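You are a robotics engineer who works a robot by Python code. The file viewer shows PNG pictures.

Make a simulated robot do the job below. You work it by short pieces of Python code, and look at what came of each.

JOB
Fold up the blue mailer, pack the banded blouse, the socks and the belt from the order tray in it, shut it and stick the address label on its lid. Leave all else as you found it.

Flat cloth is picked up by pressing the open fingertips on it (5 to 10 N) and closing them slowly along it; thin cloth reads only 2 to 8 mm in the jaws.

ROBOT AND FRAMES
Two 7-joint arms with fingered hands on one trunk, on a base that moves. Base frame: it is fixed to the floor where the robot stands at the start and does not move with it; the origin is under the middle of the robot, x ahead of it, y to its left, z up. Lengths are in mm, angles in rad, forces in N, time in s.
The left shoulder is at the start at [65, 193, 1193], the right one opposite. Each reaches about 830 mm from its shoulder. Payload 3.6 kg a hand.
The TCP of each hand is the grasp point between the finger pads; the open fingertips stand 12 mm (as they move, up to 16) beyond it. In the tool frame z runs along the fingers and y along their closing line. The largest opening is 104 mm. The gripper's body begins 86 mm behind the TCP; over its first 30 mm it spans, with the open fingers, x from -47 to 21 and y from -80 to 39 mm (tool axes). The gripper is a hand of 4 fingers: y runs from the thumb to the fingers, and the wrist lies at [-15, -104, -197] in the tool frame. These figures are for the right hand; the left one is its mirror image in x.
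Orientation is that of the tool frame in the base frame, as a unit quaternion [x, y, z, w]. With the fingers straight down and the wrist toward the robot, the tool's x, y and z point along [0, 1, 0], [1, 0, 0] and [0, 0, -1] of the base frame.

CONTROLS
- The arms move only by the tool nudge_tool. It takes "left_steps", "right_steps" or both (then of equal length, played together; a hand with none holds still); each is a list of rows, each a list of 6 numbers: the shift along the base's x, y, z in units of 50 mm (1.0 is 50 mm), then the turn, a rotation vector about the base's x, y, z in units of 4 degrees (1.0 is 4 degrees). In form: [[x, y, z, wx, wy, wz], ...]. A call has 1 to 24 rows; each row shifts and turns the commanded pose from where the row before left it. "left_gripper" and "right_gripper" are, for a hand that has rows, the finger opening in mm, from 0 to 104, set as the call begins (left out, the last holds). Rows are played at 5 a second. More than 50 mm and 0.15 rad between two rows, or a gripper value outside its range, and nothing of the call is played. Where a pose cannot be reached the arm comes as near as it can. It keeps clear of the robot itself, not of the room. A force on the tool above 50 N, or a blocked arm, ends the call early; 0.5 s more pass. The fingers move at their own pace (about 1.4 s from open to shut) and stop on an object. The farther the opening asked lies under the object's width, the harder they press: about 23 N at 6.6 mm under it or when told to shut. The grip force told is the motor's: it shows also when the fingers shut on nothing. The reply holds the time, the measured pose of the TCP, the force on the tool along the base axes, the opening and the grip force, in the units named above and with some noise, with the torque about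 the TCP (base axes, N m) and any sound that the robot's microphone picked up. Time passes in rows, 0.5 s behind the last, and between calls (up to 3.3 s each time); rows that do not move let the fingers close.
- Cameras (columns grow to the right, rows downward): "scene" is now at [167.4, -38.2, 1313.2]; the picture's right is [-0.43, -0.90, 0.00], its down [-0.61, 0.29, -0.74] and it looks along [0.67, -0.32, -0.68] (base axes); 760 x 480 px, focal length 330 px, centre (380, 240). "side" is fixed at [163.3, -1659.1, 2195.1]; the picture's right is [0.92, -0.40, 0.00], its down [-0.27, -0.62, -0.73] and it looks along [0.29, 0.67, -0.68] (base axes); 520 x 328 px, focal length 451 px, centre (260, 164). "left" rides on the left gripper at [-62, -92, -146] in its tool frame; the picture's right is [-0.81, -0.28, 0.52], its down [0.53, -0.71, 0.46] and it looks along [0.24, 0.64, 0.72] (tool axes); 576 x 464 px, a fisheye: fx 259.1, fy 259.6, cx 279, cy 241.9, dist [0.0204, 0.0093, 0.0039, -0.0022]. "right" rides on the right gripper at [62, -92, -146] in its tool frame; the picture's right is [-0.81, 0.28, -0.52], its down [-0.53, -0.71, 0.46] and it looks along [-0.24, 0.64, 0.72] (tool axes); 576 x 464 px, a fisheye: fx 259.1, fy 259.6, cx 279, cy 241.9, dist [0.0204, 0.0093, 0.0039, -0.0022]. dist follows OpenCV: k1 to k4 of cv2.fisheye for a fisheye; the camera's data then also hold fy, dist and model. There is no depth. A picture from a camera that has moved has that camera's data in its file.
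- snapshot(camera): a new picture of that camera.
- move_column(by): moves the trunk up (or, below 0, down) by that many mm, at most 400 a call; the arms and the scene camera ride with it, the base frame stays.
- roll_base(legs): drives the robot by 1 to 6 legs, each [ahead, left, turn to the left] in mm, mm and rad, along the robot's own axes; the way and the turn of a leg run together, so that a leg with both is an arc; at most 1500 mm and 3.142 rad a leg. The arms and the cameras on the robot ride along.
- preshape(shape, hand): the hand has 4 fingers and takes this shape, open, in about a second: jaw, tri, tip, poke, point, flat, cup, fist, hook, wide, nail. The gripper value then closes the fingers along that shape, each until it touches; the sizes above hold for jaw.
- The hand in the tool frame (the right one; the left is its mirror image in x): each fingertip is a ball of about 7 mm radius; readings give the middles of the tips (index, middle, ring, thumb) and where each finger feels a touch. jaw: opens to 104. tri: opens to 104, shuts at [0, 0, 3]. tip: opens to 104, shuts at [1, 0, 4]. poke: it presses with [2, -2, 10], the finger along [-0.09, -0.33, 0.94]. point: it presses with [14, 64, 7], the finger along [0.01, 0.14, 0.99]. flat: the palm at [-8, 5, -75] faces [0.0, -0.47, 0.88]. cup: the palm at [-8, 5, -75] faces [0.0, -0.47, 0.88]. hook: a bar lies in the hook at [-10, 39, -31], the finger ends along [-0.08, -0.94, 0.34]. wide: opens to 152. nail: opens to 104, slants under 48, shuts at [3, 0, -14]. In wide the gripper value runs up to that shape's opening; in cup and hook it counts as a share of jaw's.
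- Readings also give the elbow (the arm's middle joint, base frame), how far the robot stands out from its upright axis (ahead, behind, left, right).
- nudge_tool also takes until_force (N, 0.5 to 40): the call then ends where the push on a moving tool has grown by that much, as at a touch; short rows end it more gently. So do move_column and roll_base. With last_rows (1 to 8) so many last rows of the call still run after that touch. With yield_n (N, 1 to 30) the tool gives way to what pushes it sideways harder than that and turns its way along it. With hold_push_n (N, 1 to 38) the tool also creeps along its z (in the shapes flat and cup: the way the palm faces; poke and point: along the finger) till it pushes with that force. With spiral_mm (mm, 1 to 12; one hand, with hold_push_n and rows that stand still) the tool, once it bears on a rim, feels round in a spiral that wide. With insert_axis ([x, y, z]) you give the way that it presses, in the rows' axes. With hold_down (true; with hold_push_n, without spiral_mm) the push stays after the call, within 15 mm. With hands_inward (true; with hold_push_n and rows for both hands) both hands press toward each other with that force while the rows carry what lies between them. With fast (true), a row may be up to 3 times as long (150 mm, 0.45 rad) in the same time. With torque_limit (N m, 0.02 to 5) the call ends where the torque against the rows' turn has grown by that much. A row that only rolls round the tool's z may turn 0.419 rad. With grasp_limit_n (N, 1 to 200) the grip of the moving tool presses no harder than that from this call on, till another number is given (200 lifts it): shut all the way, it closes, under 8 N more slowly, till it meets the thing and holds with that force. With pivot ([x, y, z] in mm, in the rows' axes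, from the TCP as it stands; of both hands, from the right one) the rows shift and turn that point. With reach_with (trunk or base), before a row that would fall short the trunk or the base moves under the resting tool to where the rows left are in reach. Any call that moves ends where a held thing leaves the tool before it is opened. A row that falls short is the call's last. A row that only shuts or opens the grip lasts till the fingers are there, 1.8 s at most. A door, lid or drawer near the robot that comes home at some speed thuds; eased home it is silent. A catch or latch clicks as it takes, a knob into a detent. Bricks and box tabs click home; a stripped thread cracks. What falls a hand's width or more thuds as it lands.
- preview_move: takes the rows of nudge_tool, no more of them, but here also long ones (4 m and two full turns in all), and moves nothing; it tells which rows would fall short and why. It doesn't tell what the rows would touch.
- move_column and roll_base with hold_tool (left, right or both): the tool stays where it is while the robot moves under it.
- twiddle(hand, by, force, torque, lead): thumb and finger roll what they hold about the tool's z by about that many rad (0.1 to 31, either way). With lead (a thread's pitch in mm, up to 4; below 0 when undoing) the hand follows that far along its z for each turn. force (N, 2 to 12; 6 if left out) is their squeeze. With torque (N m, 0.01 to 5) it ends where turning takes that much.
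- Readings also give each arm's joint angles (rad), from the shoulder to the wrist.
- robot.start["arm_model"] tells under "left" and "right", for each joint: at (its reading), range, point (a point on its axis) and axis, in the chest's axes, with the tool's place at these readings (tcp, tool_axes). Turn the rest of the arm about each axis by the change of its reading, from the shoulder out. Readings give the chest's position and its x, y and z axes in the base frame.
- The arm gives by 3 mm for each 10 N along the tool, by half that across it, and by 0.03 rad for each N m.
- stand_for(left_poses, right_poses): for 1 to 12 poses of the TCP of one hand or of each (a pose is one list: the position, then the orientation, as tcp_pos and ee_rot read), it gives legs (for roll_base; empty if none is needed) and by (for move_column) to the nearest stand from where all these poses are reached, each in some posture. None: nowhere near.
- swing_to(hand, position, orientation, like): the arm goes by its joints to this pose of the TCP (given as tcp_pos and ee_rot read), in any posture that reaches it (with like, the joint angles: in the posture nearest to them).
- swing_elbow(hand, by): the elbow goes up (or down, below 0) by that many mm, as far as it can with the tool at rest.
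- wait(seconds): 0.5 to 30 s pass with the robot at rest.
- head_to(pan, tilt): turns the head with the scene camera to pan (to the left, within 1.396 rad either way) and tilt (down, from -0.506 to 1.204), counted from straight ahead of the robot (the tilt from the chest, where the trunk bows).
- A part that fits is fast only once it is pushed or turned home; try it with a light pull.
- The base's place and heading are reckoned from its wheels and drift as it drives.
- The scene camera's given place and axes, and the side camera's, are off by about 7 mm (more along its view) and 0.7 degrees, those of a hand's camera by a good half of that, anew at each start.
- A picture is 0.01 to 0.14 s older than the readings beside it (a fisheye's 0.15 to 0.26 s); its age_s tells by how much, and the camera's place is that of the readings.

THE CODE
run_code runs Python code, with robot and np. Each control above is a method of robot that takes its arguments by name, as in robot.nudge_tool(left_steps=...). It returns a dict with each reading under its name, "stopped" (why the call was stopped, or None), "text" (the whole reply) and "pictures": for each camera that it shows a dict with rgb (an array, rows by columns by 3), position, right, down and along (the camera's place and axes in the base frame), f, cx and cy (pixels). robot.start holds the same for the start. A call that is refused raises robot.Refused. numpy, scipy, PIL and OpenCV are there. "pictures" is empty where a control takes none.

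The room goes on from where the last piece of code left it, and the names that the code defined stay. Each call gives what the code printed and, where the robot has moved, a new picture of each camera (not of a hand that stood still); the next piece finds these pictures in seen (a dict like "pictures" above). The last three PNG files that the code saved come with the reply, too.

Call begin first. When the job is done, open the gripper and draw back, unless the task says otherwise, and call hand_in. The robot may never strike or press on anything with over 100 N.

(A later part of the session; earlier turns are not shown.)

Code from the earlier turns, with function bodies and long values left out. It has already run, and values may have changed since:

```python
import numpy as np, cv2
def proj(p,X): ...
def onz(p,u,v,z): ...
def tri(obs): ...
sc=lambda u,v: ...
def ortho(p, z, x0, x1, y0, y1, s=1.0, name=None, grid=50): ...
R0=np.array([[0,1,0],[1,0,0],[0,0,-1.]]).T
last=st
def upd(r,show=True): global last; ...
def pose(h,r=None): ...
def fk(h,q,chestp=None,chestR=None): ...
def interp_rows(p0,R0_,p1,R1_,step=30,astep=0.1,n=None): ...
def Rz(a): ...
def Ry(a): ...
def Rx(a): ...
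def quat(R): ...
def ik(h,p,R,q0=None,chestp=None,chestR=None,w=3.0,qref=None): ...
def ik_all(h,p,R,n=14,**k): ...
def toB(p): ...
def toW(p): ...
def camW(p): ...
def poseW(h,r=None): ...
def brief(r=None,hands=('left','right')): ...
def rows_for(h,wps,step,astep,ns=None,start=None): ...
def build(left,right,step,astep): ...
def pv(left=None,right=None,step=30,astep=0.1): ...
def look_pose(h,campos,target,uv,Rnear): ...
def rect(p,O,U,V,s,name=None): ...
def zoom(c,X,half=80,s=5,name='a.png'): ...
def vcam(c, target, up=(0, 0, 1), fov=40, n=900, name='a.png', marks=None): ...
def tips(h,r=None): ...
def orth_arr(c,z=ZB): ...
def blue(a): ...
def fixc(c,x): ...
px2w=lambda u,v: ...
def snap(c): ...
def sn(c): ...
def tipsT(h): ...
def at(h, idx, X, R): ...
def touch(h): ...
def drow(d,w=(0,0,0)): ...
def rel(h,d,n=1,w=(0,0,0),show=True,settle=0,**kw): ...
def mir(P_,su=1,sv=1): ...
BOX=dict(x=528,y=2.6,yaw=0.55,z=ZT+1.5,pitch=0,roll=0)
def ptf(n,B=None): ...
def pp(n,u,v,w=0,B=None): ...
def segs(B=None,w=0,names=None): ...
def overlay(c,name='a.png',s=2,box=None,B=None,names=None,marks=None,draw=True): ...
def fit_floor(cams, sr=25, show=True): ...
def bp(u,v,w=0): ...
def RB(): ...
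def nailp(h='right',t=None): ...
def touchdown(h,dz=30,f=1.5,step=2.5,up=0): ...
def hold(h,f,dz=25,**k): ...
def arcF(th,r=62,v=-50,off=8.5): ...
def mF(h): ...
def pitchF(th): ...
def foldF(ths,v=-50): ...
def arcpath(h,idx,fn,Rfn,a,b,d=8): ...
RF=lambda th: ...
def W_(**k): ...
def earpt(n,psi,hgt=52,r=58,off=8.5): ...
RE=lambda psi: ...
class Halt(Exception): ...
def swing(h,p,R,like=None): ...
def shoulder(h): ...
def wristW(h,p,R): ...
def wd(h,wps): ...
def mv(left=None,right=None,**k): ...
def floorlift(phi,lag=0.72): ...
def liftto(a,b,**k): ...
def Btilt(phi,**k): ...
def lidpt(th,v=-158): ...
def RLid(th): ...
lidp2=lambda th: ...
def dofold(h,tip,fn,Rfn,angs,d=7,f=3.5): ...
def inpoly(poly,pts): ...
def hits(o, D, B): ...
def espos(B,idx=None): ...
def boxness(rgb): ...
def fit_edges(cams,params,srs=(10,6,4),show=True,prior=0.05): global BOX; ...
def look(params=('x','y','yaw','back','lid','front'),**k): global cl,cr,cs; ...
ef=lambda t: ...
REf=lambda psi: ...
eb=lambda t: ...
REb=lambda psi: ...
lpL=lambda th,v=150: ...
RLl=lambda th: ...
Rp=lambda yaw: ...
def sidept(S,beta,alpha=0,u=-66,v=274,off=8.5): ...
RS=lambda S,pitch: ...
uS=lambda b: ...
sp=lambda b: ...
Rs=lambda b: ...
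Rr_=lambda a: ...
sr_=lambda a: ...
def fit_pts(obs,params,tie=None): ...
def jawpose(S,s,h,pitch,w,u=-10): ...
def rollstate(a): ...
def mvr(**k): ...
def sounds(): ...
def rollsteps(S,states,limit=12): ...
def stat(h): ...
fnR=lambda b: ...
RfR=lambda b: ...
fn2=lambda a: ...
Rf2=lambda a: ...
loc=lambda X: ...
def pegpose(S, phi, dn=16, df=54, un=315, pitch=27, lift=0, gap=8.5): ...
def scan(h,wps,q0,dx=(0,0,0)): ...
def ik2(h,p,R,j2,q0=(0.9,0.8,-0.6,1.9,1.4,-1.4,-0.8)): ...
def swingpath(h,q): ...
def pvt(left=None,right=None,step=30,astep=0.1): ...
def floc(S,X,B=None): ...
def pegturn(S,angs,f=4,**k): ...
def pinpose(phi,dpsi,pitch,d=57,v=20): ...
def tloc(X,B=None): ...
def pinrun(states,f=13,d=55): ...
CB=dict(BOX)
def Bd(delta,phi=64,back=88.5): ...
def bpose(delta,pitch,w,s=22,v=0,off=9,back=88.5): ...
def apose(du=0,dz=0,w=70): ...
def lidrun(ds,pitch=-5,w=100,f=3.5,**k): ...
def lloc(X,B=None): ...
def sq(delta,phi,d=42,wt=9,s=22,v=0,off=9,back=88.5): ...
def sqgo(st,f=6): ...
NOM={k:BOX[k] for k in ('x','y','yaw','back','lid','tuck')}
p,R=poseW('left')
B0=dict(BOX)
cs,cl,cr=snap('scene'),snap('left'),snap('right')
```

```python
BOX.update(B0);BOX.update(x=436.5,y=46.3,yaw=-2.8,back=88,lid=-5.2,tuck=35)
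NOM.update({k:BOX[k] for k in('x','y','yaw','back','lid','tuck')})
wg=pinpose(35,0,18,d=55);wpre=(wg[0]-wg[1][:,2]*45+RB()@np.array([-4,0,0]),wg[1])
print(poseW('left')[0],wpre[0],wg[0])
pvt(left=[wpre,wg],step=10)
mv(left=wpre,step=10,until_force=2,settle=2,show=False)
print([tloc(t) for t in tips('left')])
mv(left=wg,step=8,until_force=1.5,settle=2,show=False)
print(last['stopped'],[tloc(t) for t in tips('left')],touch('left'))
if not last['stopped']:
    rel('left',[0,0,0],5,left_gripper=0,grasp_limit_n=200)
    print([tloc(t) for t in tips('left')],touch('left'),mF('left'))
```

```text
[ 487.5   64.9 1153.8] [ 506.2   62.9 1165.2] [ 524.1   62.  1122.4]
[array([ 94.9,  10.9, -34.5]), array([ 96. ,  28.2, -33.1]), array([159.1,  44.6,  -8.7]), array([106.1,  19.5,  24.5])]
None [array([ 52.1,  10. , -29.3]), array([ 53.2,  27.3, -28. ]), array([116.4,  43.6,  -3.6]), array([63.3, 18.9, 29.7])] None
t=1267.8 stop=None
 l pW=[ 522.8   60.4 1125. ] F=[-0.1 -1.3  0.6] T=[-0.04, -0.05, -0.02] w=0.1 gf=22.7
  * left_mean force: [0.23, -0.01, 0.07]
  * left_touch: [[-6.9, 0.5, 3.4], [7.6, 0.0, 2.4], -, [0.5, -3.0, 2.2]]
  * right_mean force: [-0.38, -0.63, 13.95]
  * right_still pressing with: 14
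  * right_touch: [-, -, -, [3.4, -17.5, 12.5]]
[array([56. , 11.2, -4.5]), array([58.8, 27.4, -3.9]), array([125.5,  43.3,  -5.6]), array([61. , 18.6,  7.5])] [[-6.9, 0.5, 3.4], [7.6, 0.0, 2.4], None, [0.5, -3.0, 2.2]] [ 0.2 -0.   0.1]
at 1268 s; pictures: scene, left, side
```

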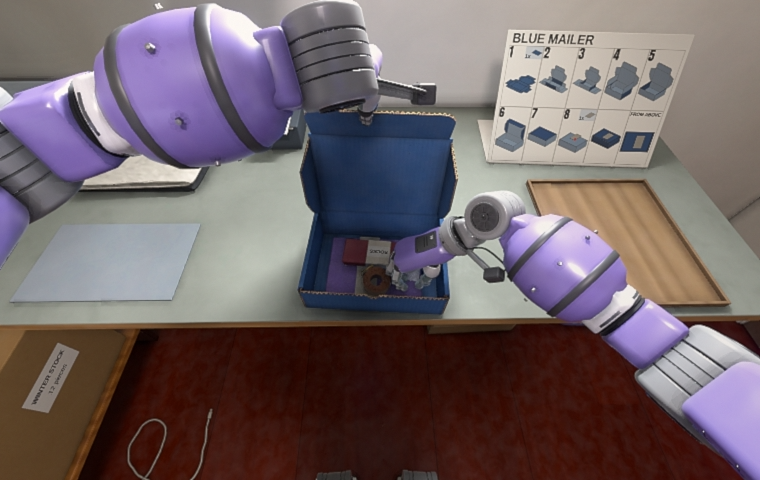

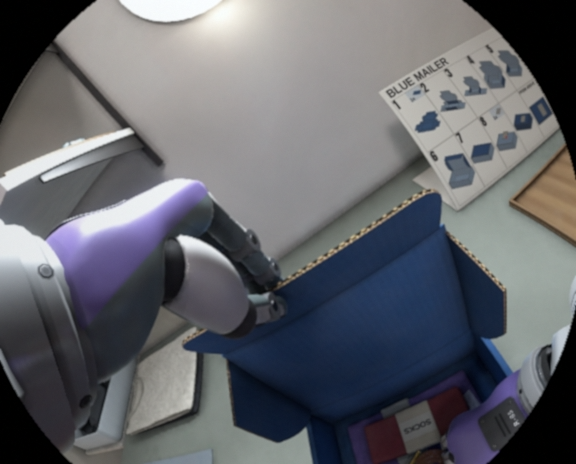

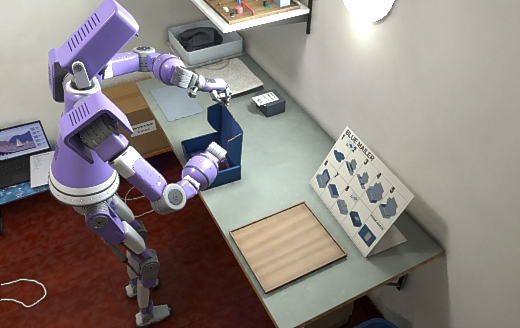

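```python
pinrun([(35,0,18),(60,0,44),(82,0,66),(98,0,78)],d=57)
BOX['tuck']=98
look(('x','y','yaw','lid','tuck'))
print([tloc(t) for t in tips('left')],mF('right'))
overlay(cl,'a.png',2);overlay(cs,'b.png',3,(200,60,560,340))
```

```text
(60, 0, 44) None [-0.  -3.   4.2] [-0.07, -0.09, 0.03] [[-9.3, 0.1, 5.8], [9.2, 0.3, 3.1], None, [1.0, -2.7, 2.0]] [1.304, 0.559, -1.569, 2.135, -0.269, -1.515, 1.562]
(82, 0, 66) None [-0.6 -3.6  5.5] [-0.08, -0.09, -0.04] [[-8.9, -0.1, 4.8], [10.1, 0.1, 3.2], None, [-0.2, -2.8, 0.6]] [1.161, 0.522, -1.759, 1.976, -0.897, -1.566, 1.782]
(98, 0, 78) None [-0.6 -5.9  5.5] [-0.08, -0.13, 0.0] [[-9.2, 0.4, 5.0], [9.1, -0.3, 4.3], None, [-0.3, -3.5, 0.7]] [1.1, 0.461, -1.833, 1.766, -1.157, -1.635, 1.944]
{'x': 438.3, 'y': 46.0, 'yaw': -2.9, 'lid': -4.9, 'tuck': 100.6} n 474 med 0.51
[array([55.3, 12.3, -7.8]), array([56. , 30.9, -8.8]), array([124.1,  46.3, -18.9]), array([60.7, 22. ,  3.5])] [ 0.2  0.1 15. ]
at 1274 s; pictures: scene, left, side, a.png, b.png
```

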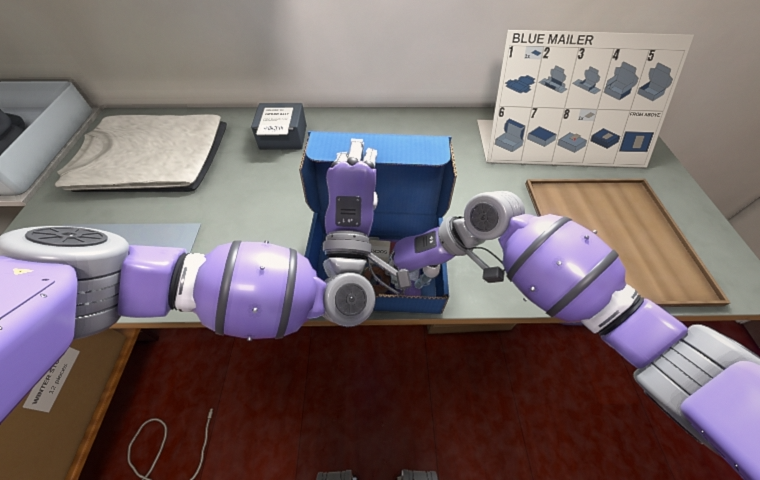

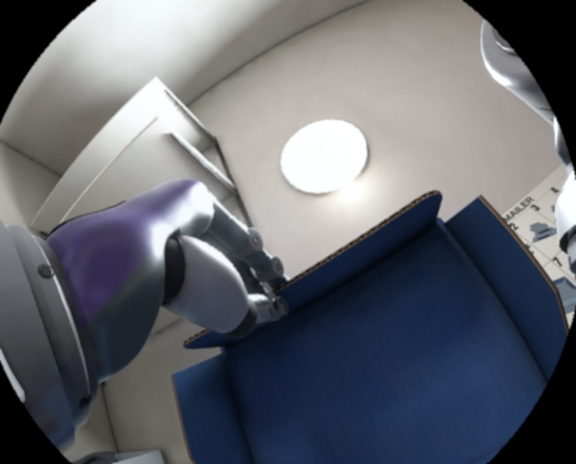

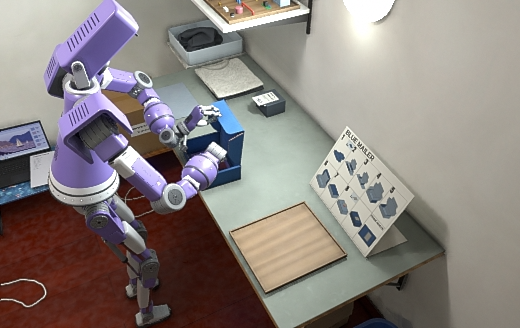

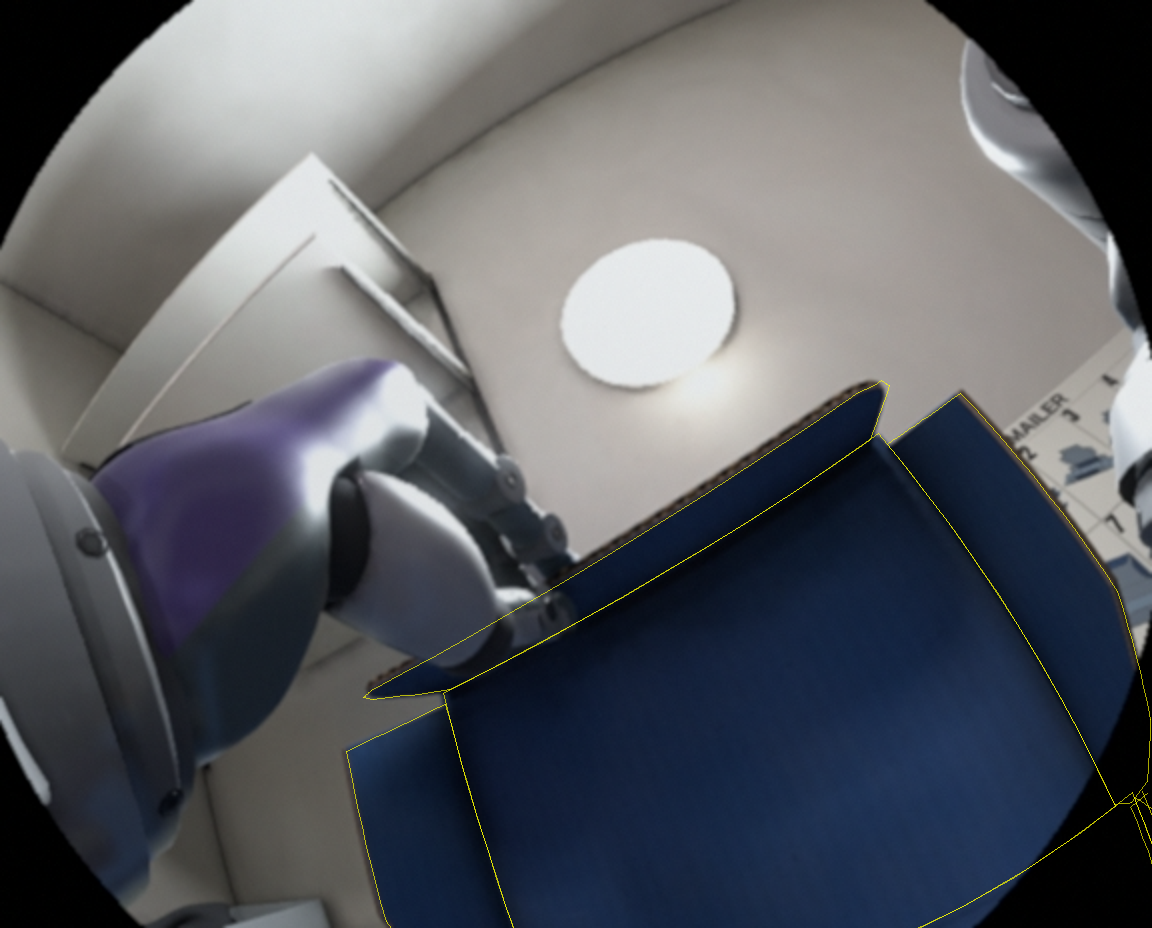

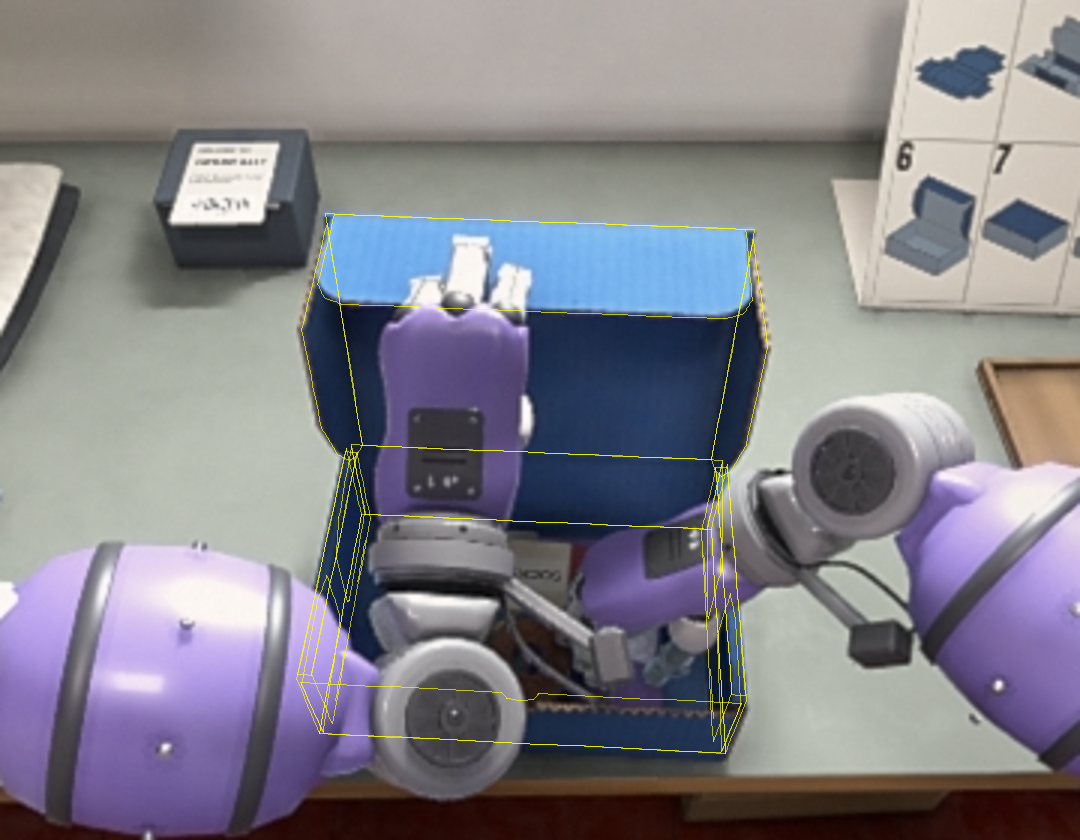

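```python
NOM['y']-=2
pinrun([(98,0,78),(102,0,80),(82,0,64),(62,0,44)],d=57)
rel('left',[0,0,0],4,left_gripper=44,show=False)
p,R=poseW('left')
mv(left=(p-R[:,2]*50,R),step=10,until_force=3,settle=3,show=False)
B0=dict(BOX);B0.update(x=434,y=46.4,yaw=-2.9)
cs,cl,cr=snap('scene'),snap('left'),snap('right')
for l,t in((-8,50),(-4,58),(-8,66)):
    BOX.update(B0);BOX.update(lid=l,tuck=t);fit_edges([cs,cl],['x','y','yaw','lid','tuck'])
overlay(cl,'a.png',2);overlay(cs,'b.png',3,(200,60,560,340))
```

```text
(102, 0, 80) None [ 0.1 -0.4  6.4] [-0.06, -0.19, -0.02] [[-7.8, 1.7, 5.9], [6.0, 1.0, 7.1], None, [0.1, -4.1, 0.3]] [1.087, 0.445, -1.841, 1.726, -1.189, -1.644, 1.962]
(82, 0, 64) None [0.2 0.8 3. ] [-0.09, -0.09, 0.05] [[-7.5, 0.2, 4.9], [7.5, -0.6, 5.1], None, [1.0, -4.5, 1.1]] [1.166, 0.527, -1.751, 1.995, -0.846, -1.555, 1.763]
(62, 0, 44) None [0.8 1.9 0.6] [-0.06, -0.07, 0.11] [[-7.8, -1.2, 5.5], [9.3, -1.6, 3.7], None, [0.9, -3.9, 1.7]] [1.288, 0.541, -1.557, 2.124, -0.272, -1.531, 1.545]
{'x': 433.7, 'y': 46.2, 'yaw': -3.3, 'lid': -8.9, 'tuck': 114.3} n 205 med 0.5
{'x': 433.8, 'y': 47.3, 'yaw': -2.6, 'lid': -0.7, 'tuck': 56.9} n 233 med 0.73
{'x': 433.9, 'y': 47.3, 'yaw': -2.6, 'lid': -0.6, 'tuck': 56.7} n 233 med 0.8
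at 1284 s; pictures: scene, left, side, a.png, b.png
```

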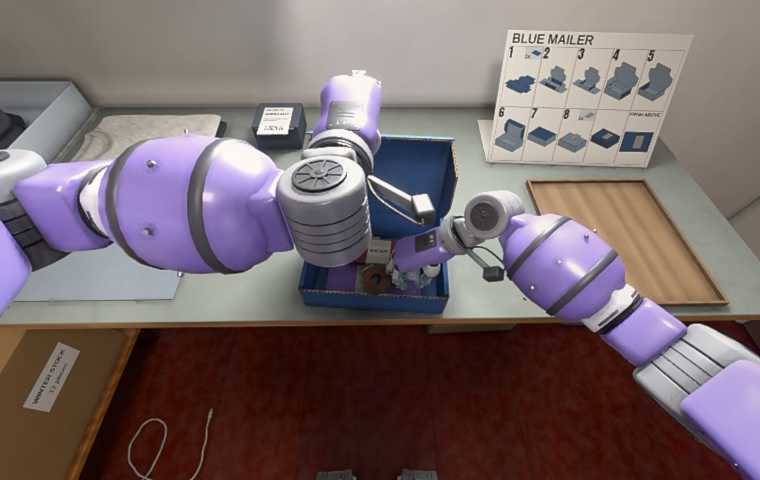

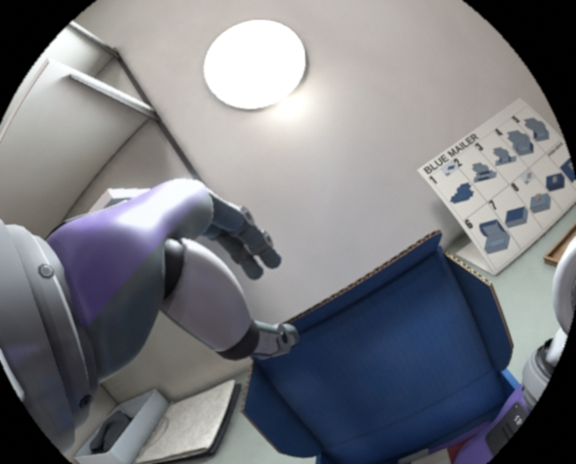

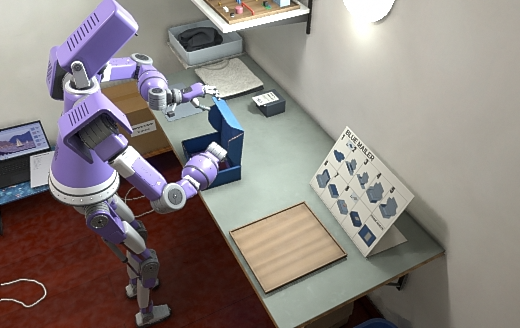

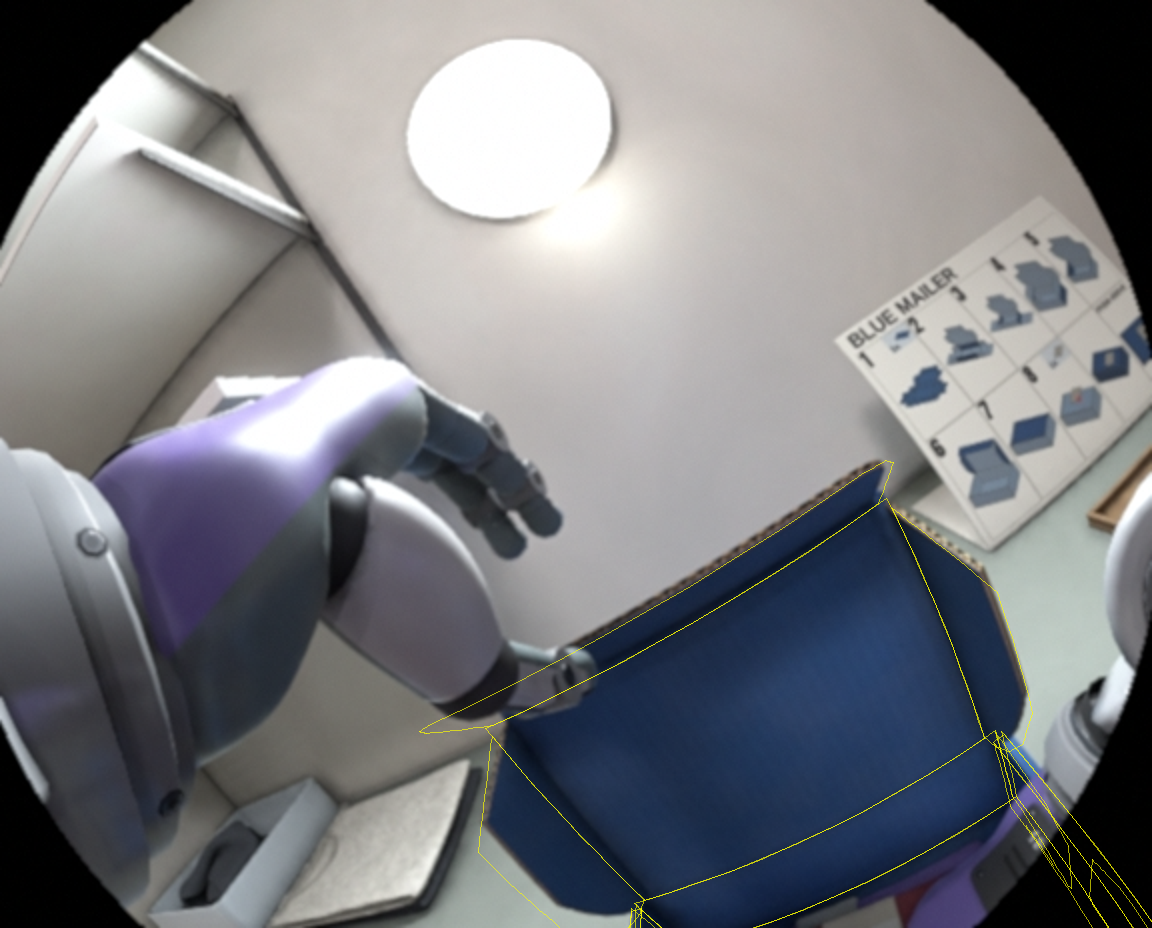

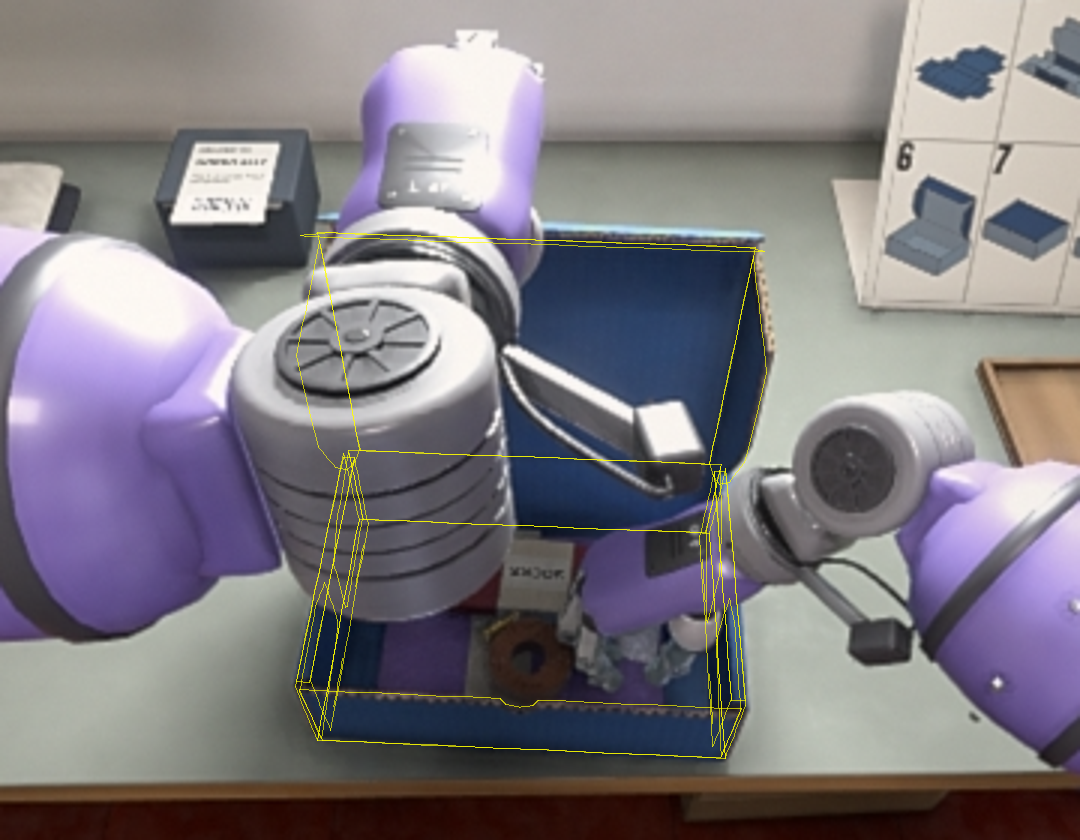

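```python
BOX.update(B0);BOX.update(x=436,lid=-6,tuck=66);fit_edges([cs,cl],['x','y','yaw','lid','tuck'])
mv(left=[(np.array([440,110,1160.]),RB()@Ry(-20)@R0),(np.array([440,260,1120.]),Rz(-30)@Ry(-8)@R0)],step=25,astep=0.12,until_force=4,lg=100,show=False)
p,R=poseW('right')
mv(right=[(p+[0,0,20],R),(p+[0,0,110],R),(np.array([380,-130,985.]),R)],step=20,until_force=None if False else 20,settle=2,show=False)
print(last['stopped'])
cs,cl,cr=snap('scene'),snap('left'),snap('right')
B0=dict(BOX)
for l,t in((-8,58),(-5,66),(-8,72)):
    BOX.update(B0);BOX.update(x=434,lid=l,tuck=t);fit_edges([cs,cl,cr],['x','y','yaw','lid','tuck'])
overlay(cl,'a.png',2);overlay(cs,'b.png',3,(200,60,560,340));overlay(cr,'c.png',2)
```

```text
{'x': 433.7, 'y': 46.4, 'yaw': -3.3, 'lid': -8.7, 'tuck': 70.5} n 217 med 0.47
None
{'x': 435.9, 'y': 46.2, 'yaw': -3.9, 'lid': -0.1, 'tuck': 59.6} n 847 med 0.74
{'x': 435.8, 'y': 46.2, 'yaw': -3.9, 'lid': -0.0, 'tuck': 59.6} n 842 med 0.89
{'x': 435.6, 'y': 46.0, 'yaw': -4.0, 'lid': -7.0, 'tuck': 298.0} n 753 med 0.92
at 1303 s; pictures: scene, right, left, side, a.png, b.png, c.png
```

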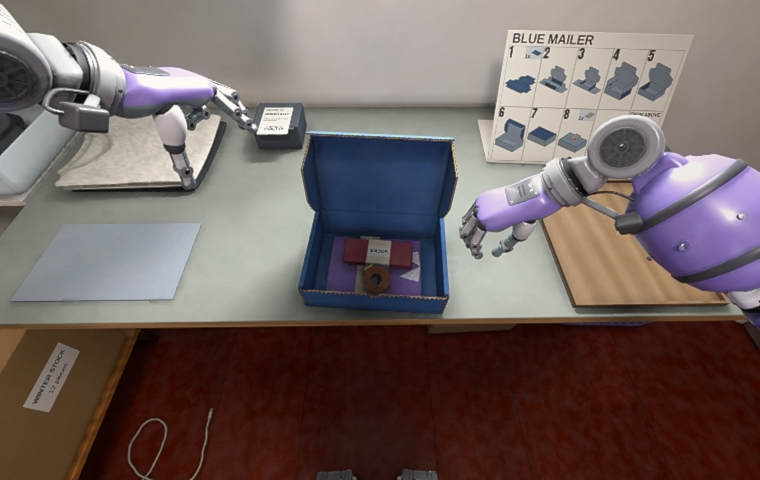

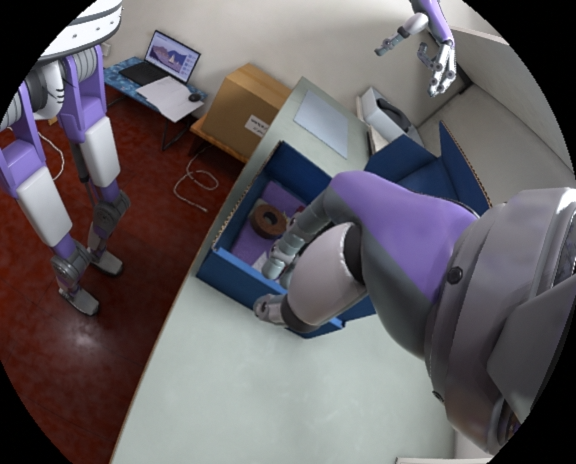

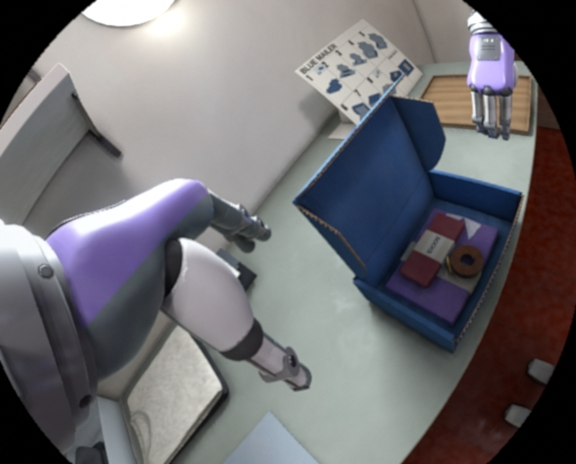

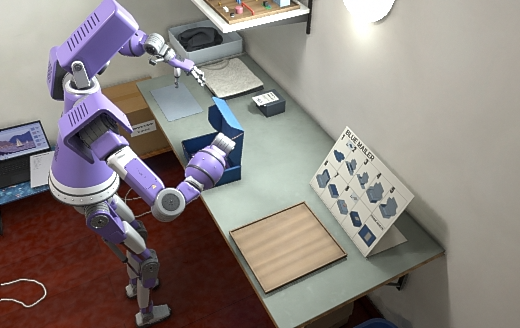

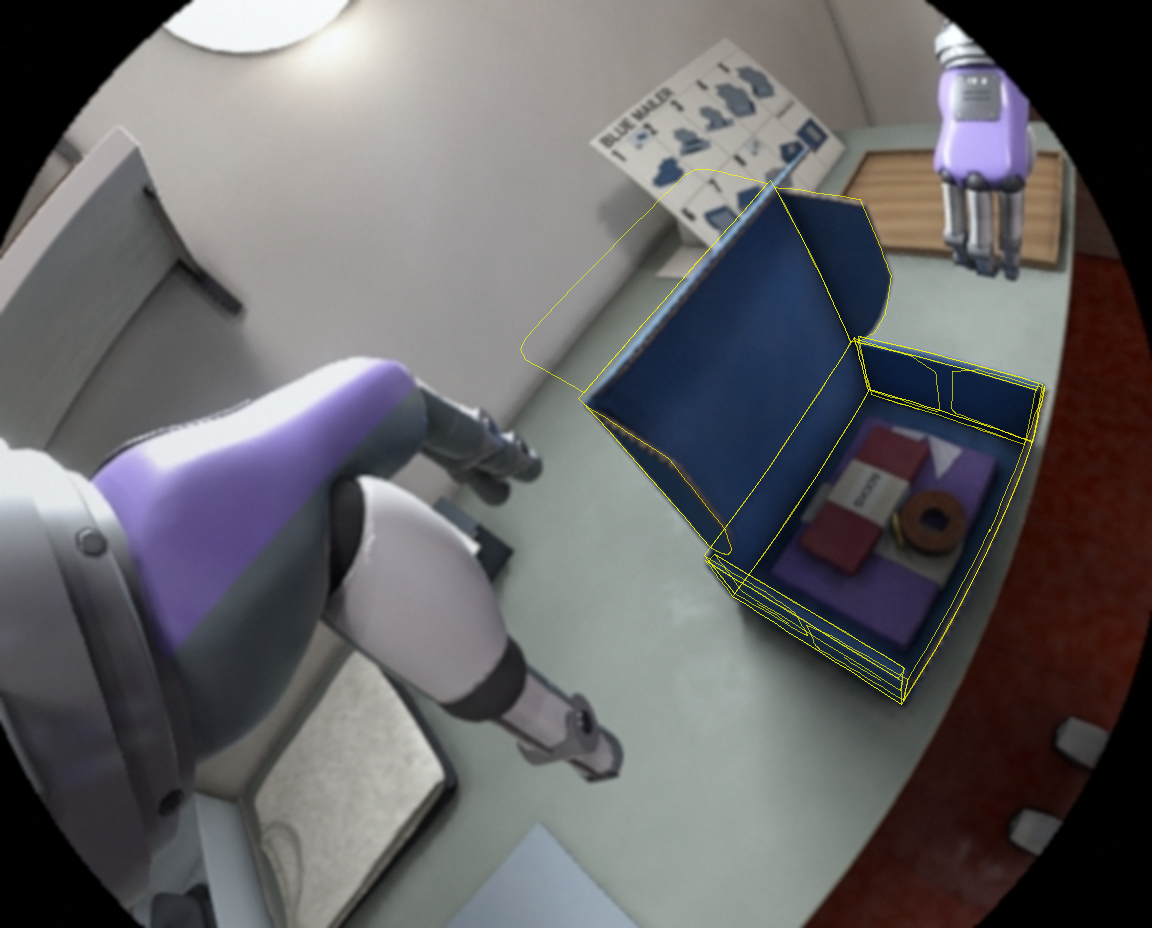

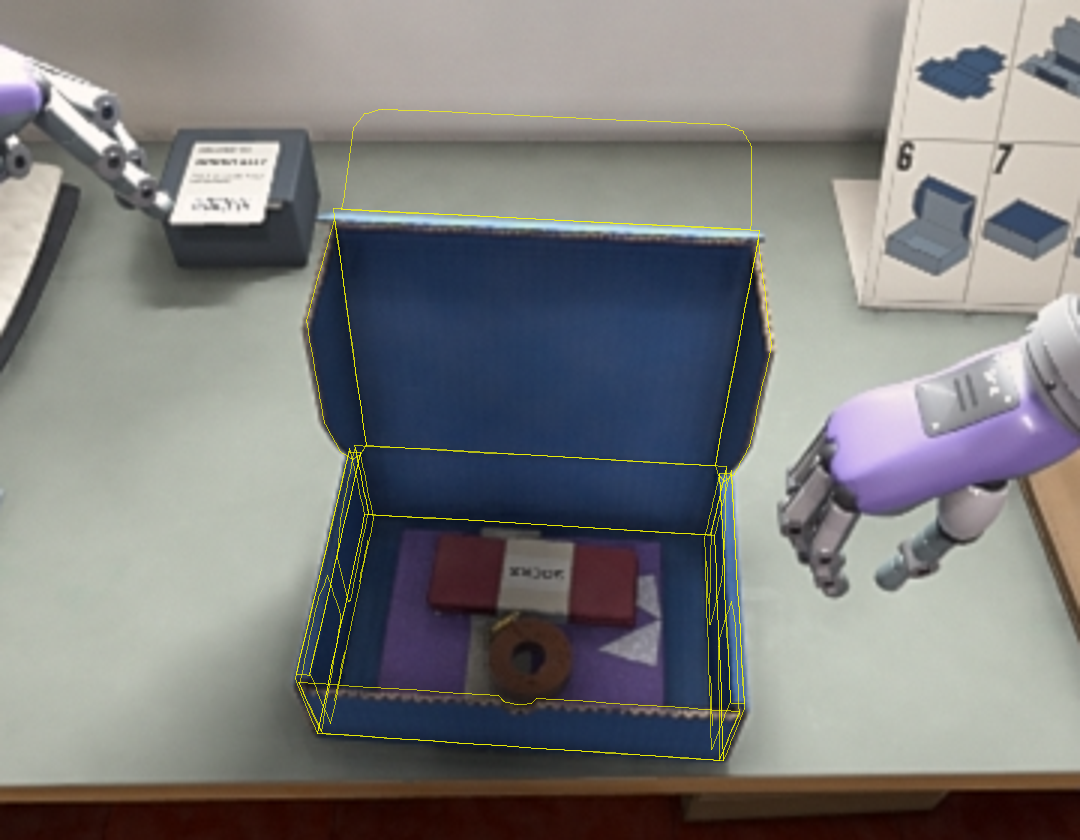

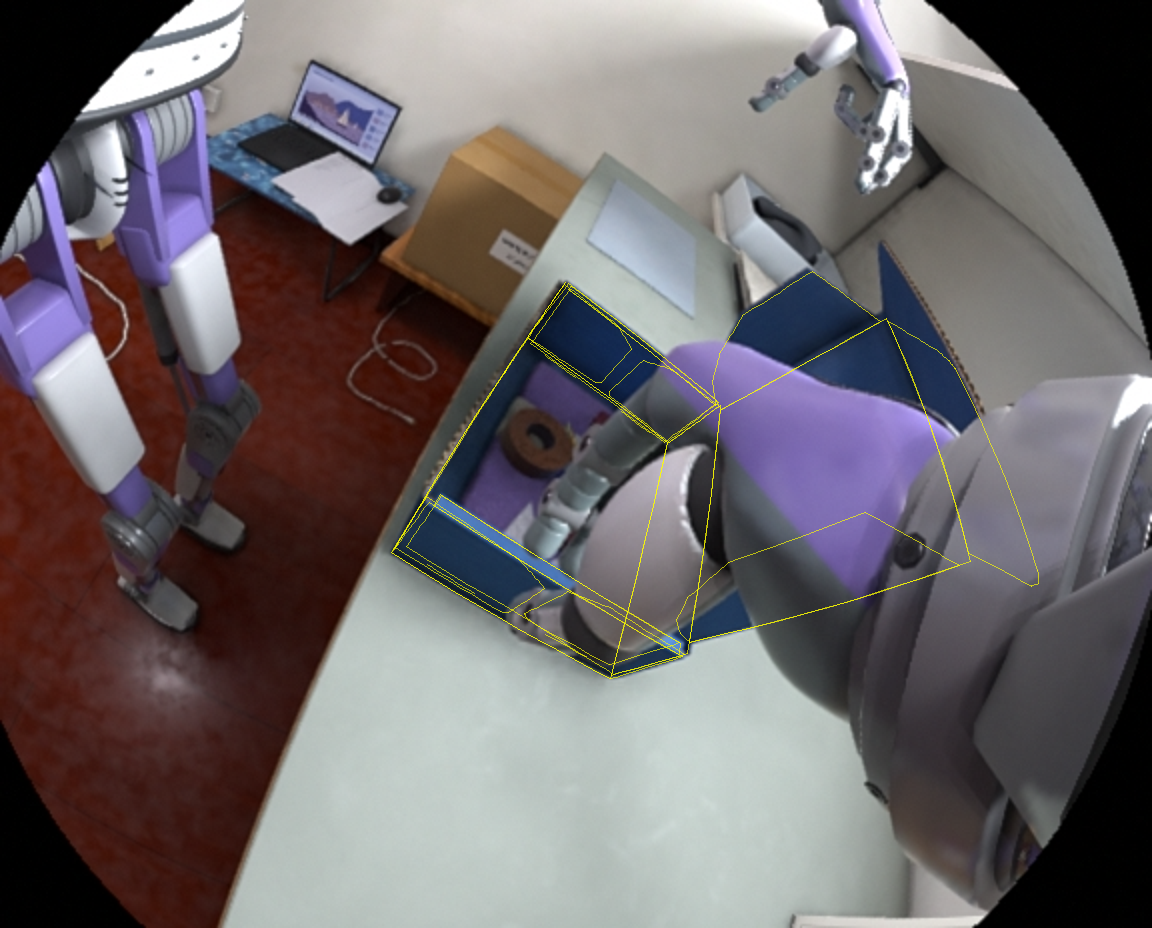

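```python
BOX['tuck']=68
fit_edges([cs,cl,cr],['x','y','yaw','lid'],srs=(5,4))
fit_edges([cs,cl,cr],['x','y','yaw','back','lid','front'],srs=(4,))
B1=dict(BOX)
fit_edges([cr],['tuck'],srs=(8,4))
overlay(cr,'c.png',5,(370,90,520,230));overlay(cl,'a.png',4,(270,50,550,370));overlay(cs,'b.png',4,(280,110,480,330))
print(cs['position'],pp('tuck',339,0),pp('tuck',408,0))
```

```text
{'x': 435.5, 'y': 46.0, 'yaw': -4.1, 'lid': -7.6} n 788 med 0.89
{'x': 435.6, 'y': 46.0, 'yaw': -4.1, 'back': 88.8, 'lid': -8.5, 'front': 88.1} n 791 med 0.93
{'tuck': 67.5} n 252 med 0.5
[  84.4   43.4 1417.2] [ 555.3   37.5 1069.3] [ 497.1   41.6 1106.1]
at 1303 s; pictures: c.png, a.png, b.png
```

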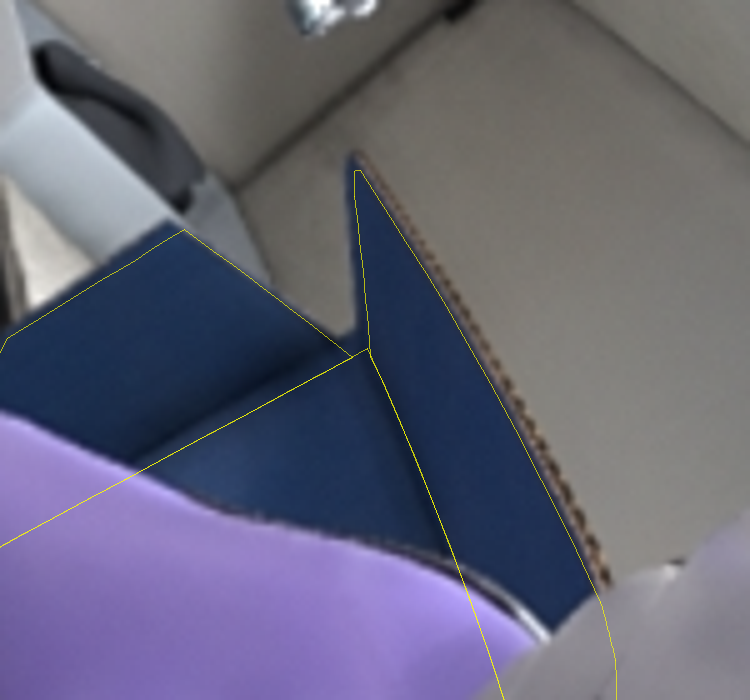

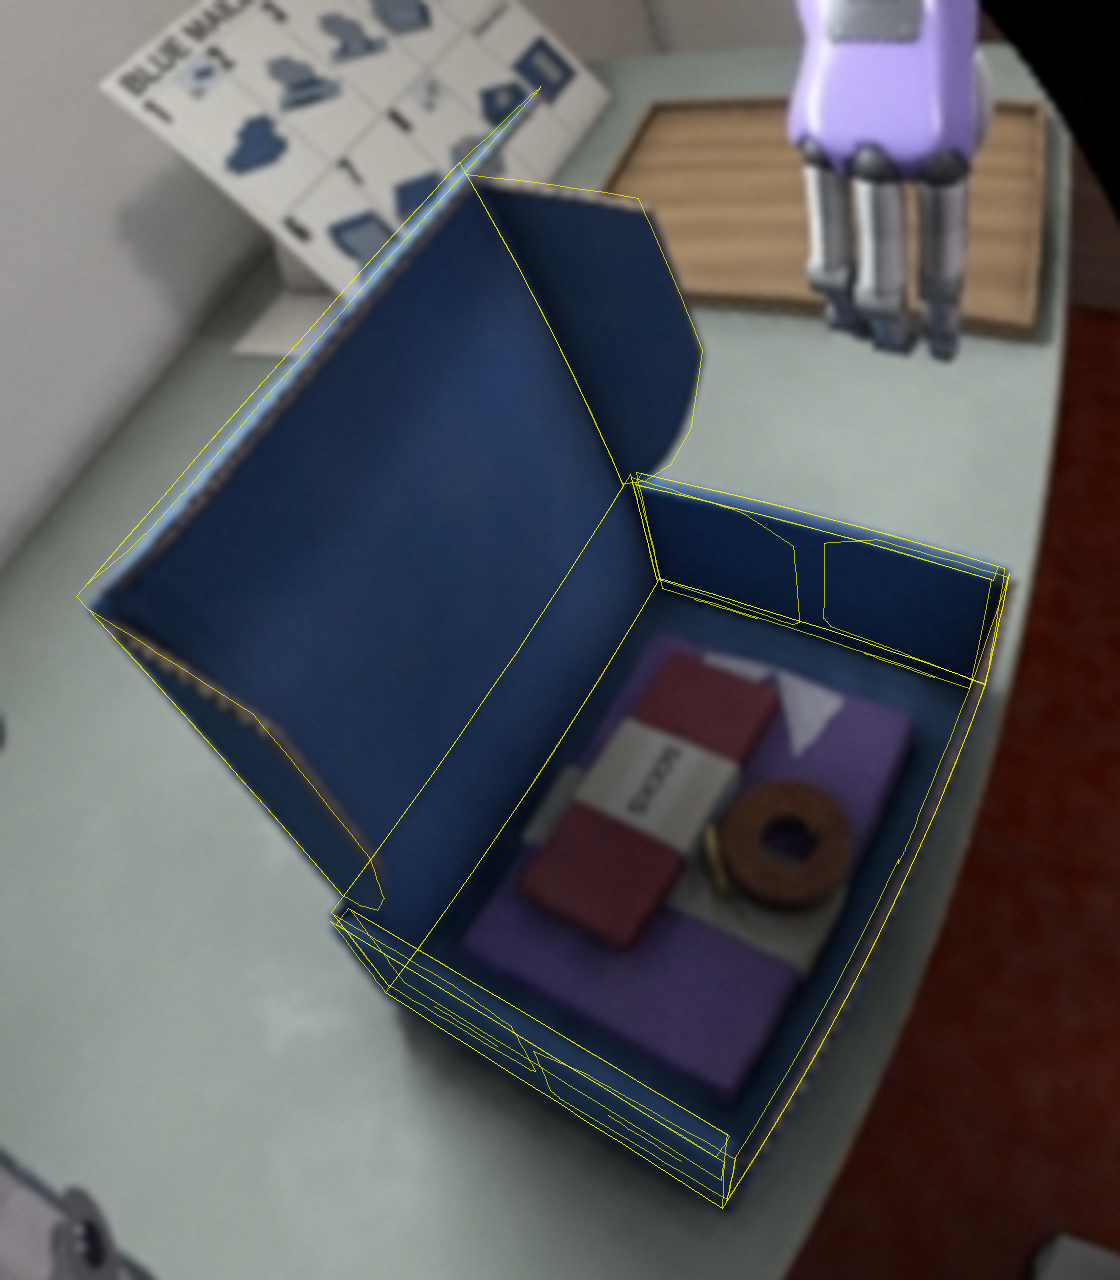

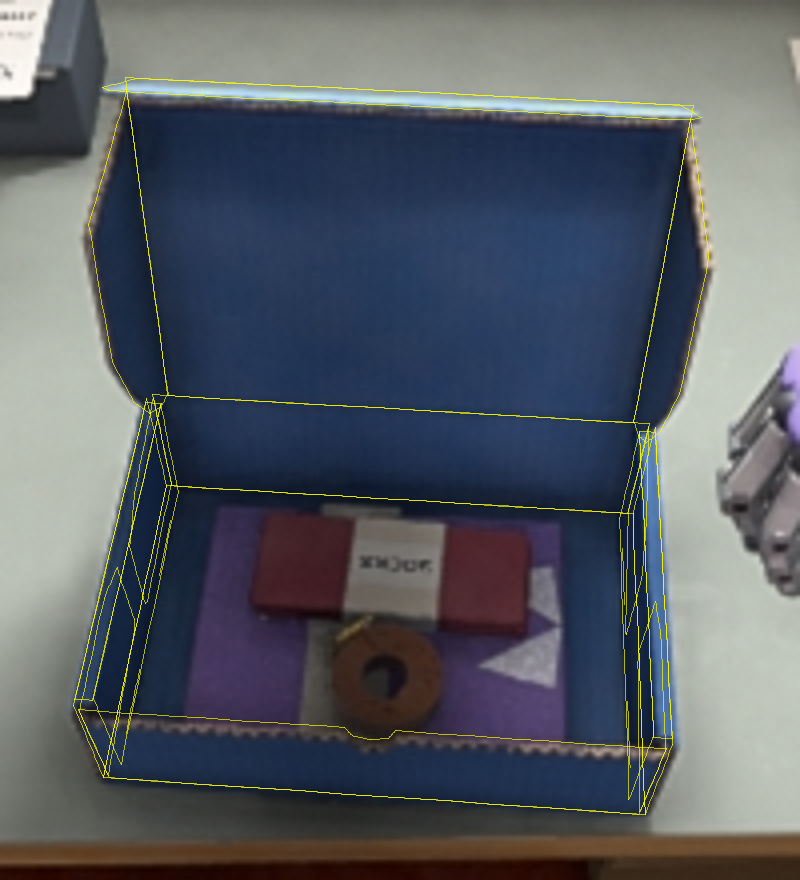

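```python
BOX.update(back=88.5,lid=-8,front=88,tuck=67)
CB.update(BOX)
print(tipsT('right'),tipsT('left'))
RA=RB()@Rz(45)@Ry(-60)@R0
T=np.array(tipsT('right'))
o=(RA@T.T).T@RB()
print(o)
k=np.argmax(o[:,0])
wA=(bp(-100,0,40)-RA@T[k],RA)
wa=[(np.array([310,-130,975.]),Rz(70)@Ry(-25)@R0),(np.array([280,-40,900.]),Rz(48)@Ry(-55)@R0),(wA[0]+RB()@[-25,0,0],RA),wA]
print(wA[0],[(wA[0]+RA@t) for t in T])
pv(right=wa,step=25,astep=0.12)
d0=103
wb0=bpose(d0,-5,100);print(wb0[0])
wb=[(np.array([470,140,1150.]),wb0[1]),(wb0[0]+[0,0,95],wb0[1]),wb0]
pv(left=wb,step=25,astep=0.12)
print(wd('left',wb),wd('left',[bpose(d,-5,100) for d in(90,70,50,33,18,0)]))
```

```text
[[  6.1  13.8   3.6]
 [-11.3  14.    3.7]
 [-26.6  15.4   1.1]
 [  0.2 -15.2   2.7]] [[ -9.3  56.7   4. ]
 [  7.8  57.6   3.4]
 [ 24.5  -7.6 -56.1]
 [  0.3 -57.9   2.7]]
[[  2.8  11.4  10.2]
 [ 15.2  -0.8  10.3]
 [ 24.9 -12.7  12.8]
 [ -3.9  -3.6 -14.5]]
[311.9  67.5 847.5] [array([315.4,  78.6, 857.7]), array([327. ,  65.6, 857.8]), array([335.8,  53. , 860.3]), array([307.7,  64.2, 833. ])]
every row is in reach
[ 512.9   40.5 1052.8]
every row is in reach
[385. 455. 455.] [422. 374. 336. 317. 315. 330.]
at 1303 s; pictures: scene, side
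```

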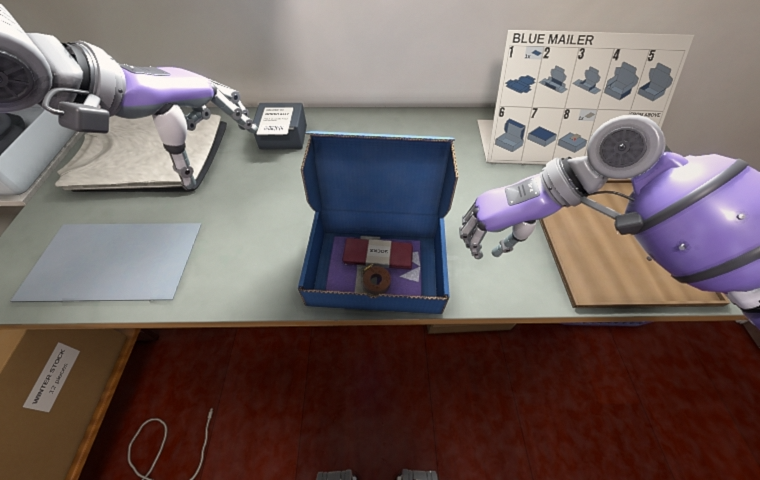

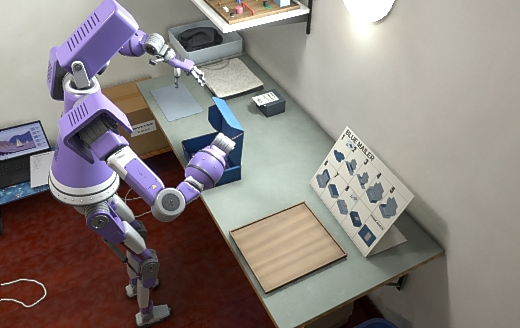

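```python
TL=np.array(tipsT('left'))
def tl(X,B):
    R,t=ptf('tuck',B);return R.T@(X-t)-[339,0,0]
for d,dl in((103,99.5),(99,99),(90,90),(80,80),(70,70),(50,50),(33,33)):
    for pit,s in((-5,22),(-15,22),(-5,15)):
        p,R=bpose(d,pit,100,s=s);B=Bd(dl,67)
        print(d,pit,s,'ring',tl(p+R@TL[2],B).round(),'palm',tl(p+R@np.array([8,5,-75]),B).round(),'thumb',tl(p+R@TL[3],B).round())
```

```text
103 -5 22 ring [ 59.  24. -10.] palm [ 57.   8. -32.] thumb [77.  0. 66.]
103 -15 22 ring [ 54.  24. -24.] palm [ 48.   8. -46.] thumb [84.  0. 47.]
103 -5 15 ring [ 62.  25. -16.] palm [ 59.   8. -39.] thumb [79.  0. 59.]
99 -5 22 ring [68. 25. -7.] palm [ 65.   8. -30.] thumb [86.  0. 68.]
99 -15 22 ring [ 62.  24. -22.] palm [ 56.   8. -44.] thumb [93.  0. 49.]
99 -5 15 ring [ 71.  25. -14.] palm [ 68.   8. -36.] thumb [89.  0. 61.]
90 -5 22 ring [ 63.  24. -20.] palm [ 57.   8. -42.] thumb [93.  0. 51.]
90 -15 22 ring [ 55.  25. -34.] palm [ 46.   8. -54.] thumb [97.  0. 31.]
90 -5 15 ring [ 66.  24. -27.] palm [ 60.   8. -49.] thumb [96.  0. 45.]
80 -5 22 ring [ 55.  25. -34.] palm [ 46.   8. -54.] thumb [97.  0. 31.]
80 -15 22 ring [ 46.  24. -46.] palm [ 32.   8. -64.] thumb [98.  0. 11.]
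80 -5 15 ring [ 58.  25. -40.] palm [ 48.   8. -61.] thumb [100.   0.  25.]
70 -5 22 ring [ 46.  25. -46.] palm [ 32.   8. -64.] thumb [98.  0. 11.]
70 -15 22 ring [ 34.  25. -55.] palm [ 18.   8. -71.] thumb [95.  0. -8.]
70 -5 15 ring [ 48.  25. -52.] palm [ 35.   8. -70.] thumb [101.   0.   5.]
50 -5 22 ring [ 21.  24. -63.] palm [  2.   8. -76.] thumb [ 89.   0. -28.]
50 -15 22 ring [  6.  25. -68.] palm [-15.   8. -78.] thumb [ 80.   0. -45.]
50 -5 15 ring [ 23.  24. -70.] palm [  4.   8. -82.] thumb [ 92.   0. -34.]
33 -5 22 ring [ -4.  25. -71.] palm [-26.   8. -77.] thumb [ 72.   0. -57.]
33 -15 22 ring [-20.  25. -71.] palm [-42.   8. -74.] thumb [ 58.   0. -71.]
33 -5 15 ring [ -2.  25. -77.] palm [-23.   8. -84.] thumb [ 74.   0. -63.]
at 1303 s; pictures: none, as the robot has not moved
```

```python
mv(right=wa[:-1],step=25,astep=0.12,until_force=4,show=False);print(last['stopped'])
wb0=bpose(105,-12,100,s=18)
wb=[(np.array([470,140,1160.]),wb0[1]),(wb0[0]+[0,0,90],wb0[1])]
mv(left=wb,step=25,astep=0.12,until_force=4,show=False);print(last['stopped'],last['left_elbow'],last['left_joint angles'])
mv(right=wA,step=6,until_force=2,settle=2,show=False);print(last['stopped'],touch('right'),[loc(t) for t in tips('right')])
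mv(left=wb0,step=12,until_force=1.5,settle=2,show=False);print(last['stopped'],touch('left'),[lloc(t) for t in tips('left')])
look(('x','y','yaw','lid'),srs=(6,4))
overlay(cl,'a.png',2);overlay(cr,'b.png',2)
```

```text
None
None [405.7, 21.3, 1295.9] [1.665, 0.293, -1.276, 1.461, 1.094, -1.609, 1.004]
None [None, None, [-31.9, 19.7, 3.6], None] [array([-122.6,   22.6,   39.9]), array([-110.2,   10.4,   40. ]), array([-100. ,   -3.5,   41.6]), array([-129.3,    7.6,   15.2])]
None None [array([ 21.1, -10.2, -23.4]), array([ 20.6,   6.9, -24.3]), array([-42.1,  23.5,  37.9]), array([14.2, -0.8, 91. ])]
{'x': 437.2, 'y': 44.0, 'yaw': -3.2, 'lid': -6.6} n 506 med 0.63
at 1332 s; pictures: scene, right, left, side, a.png, b.png
```

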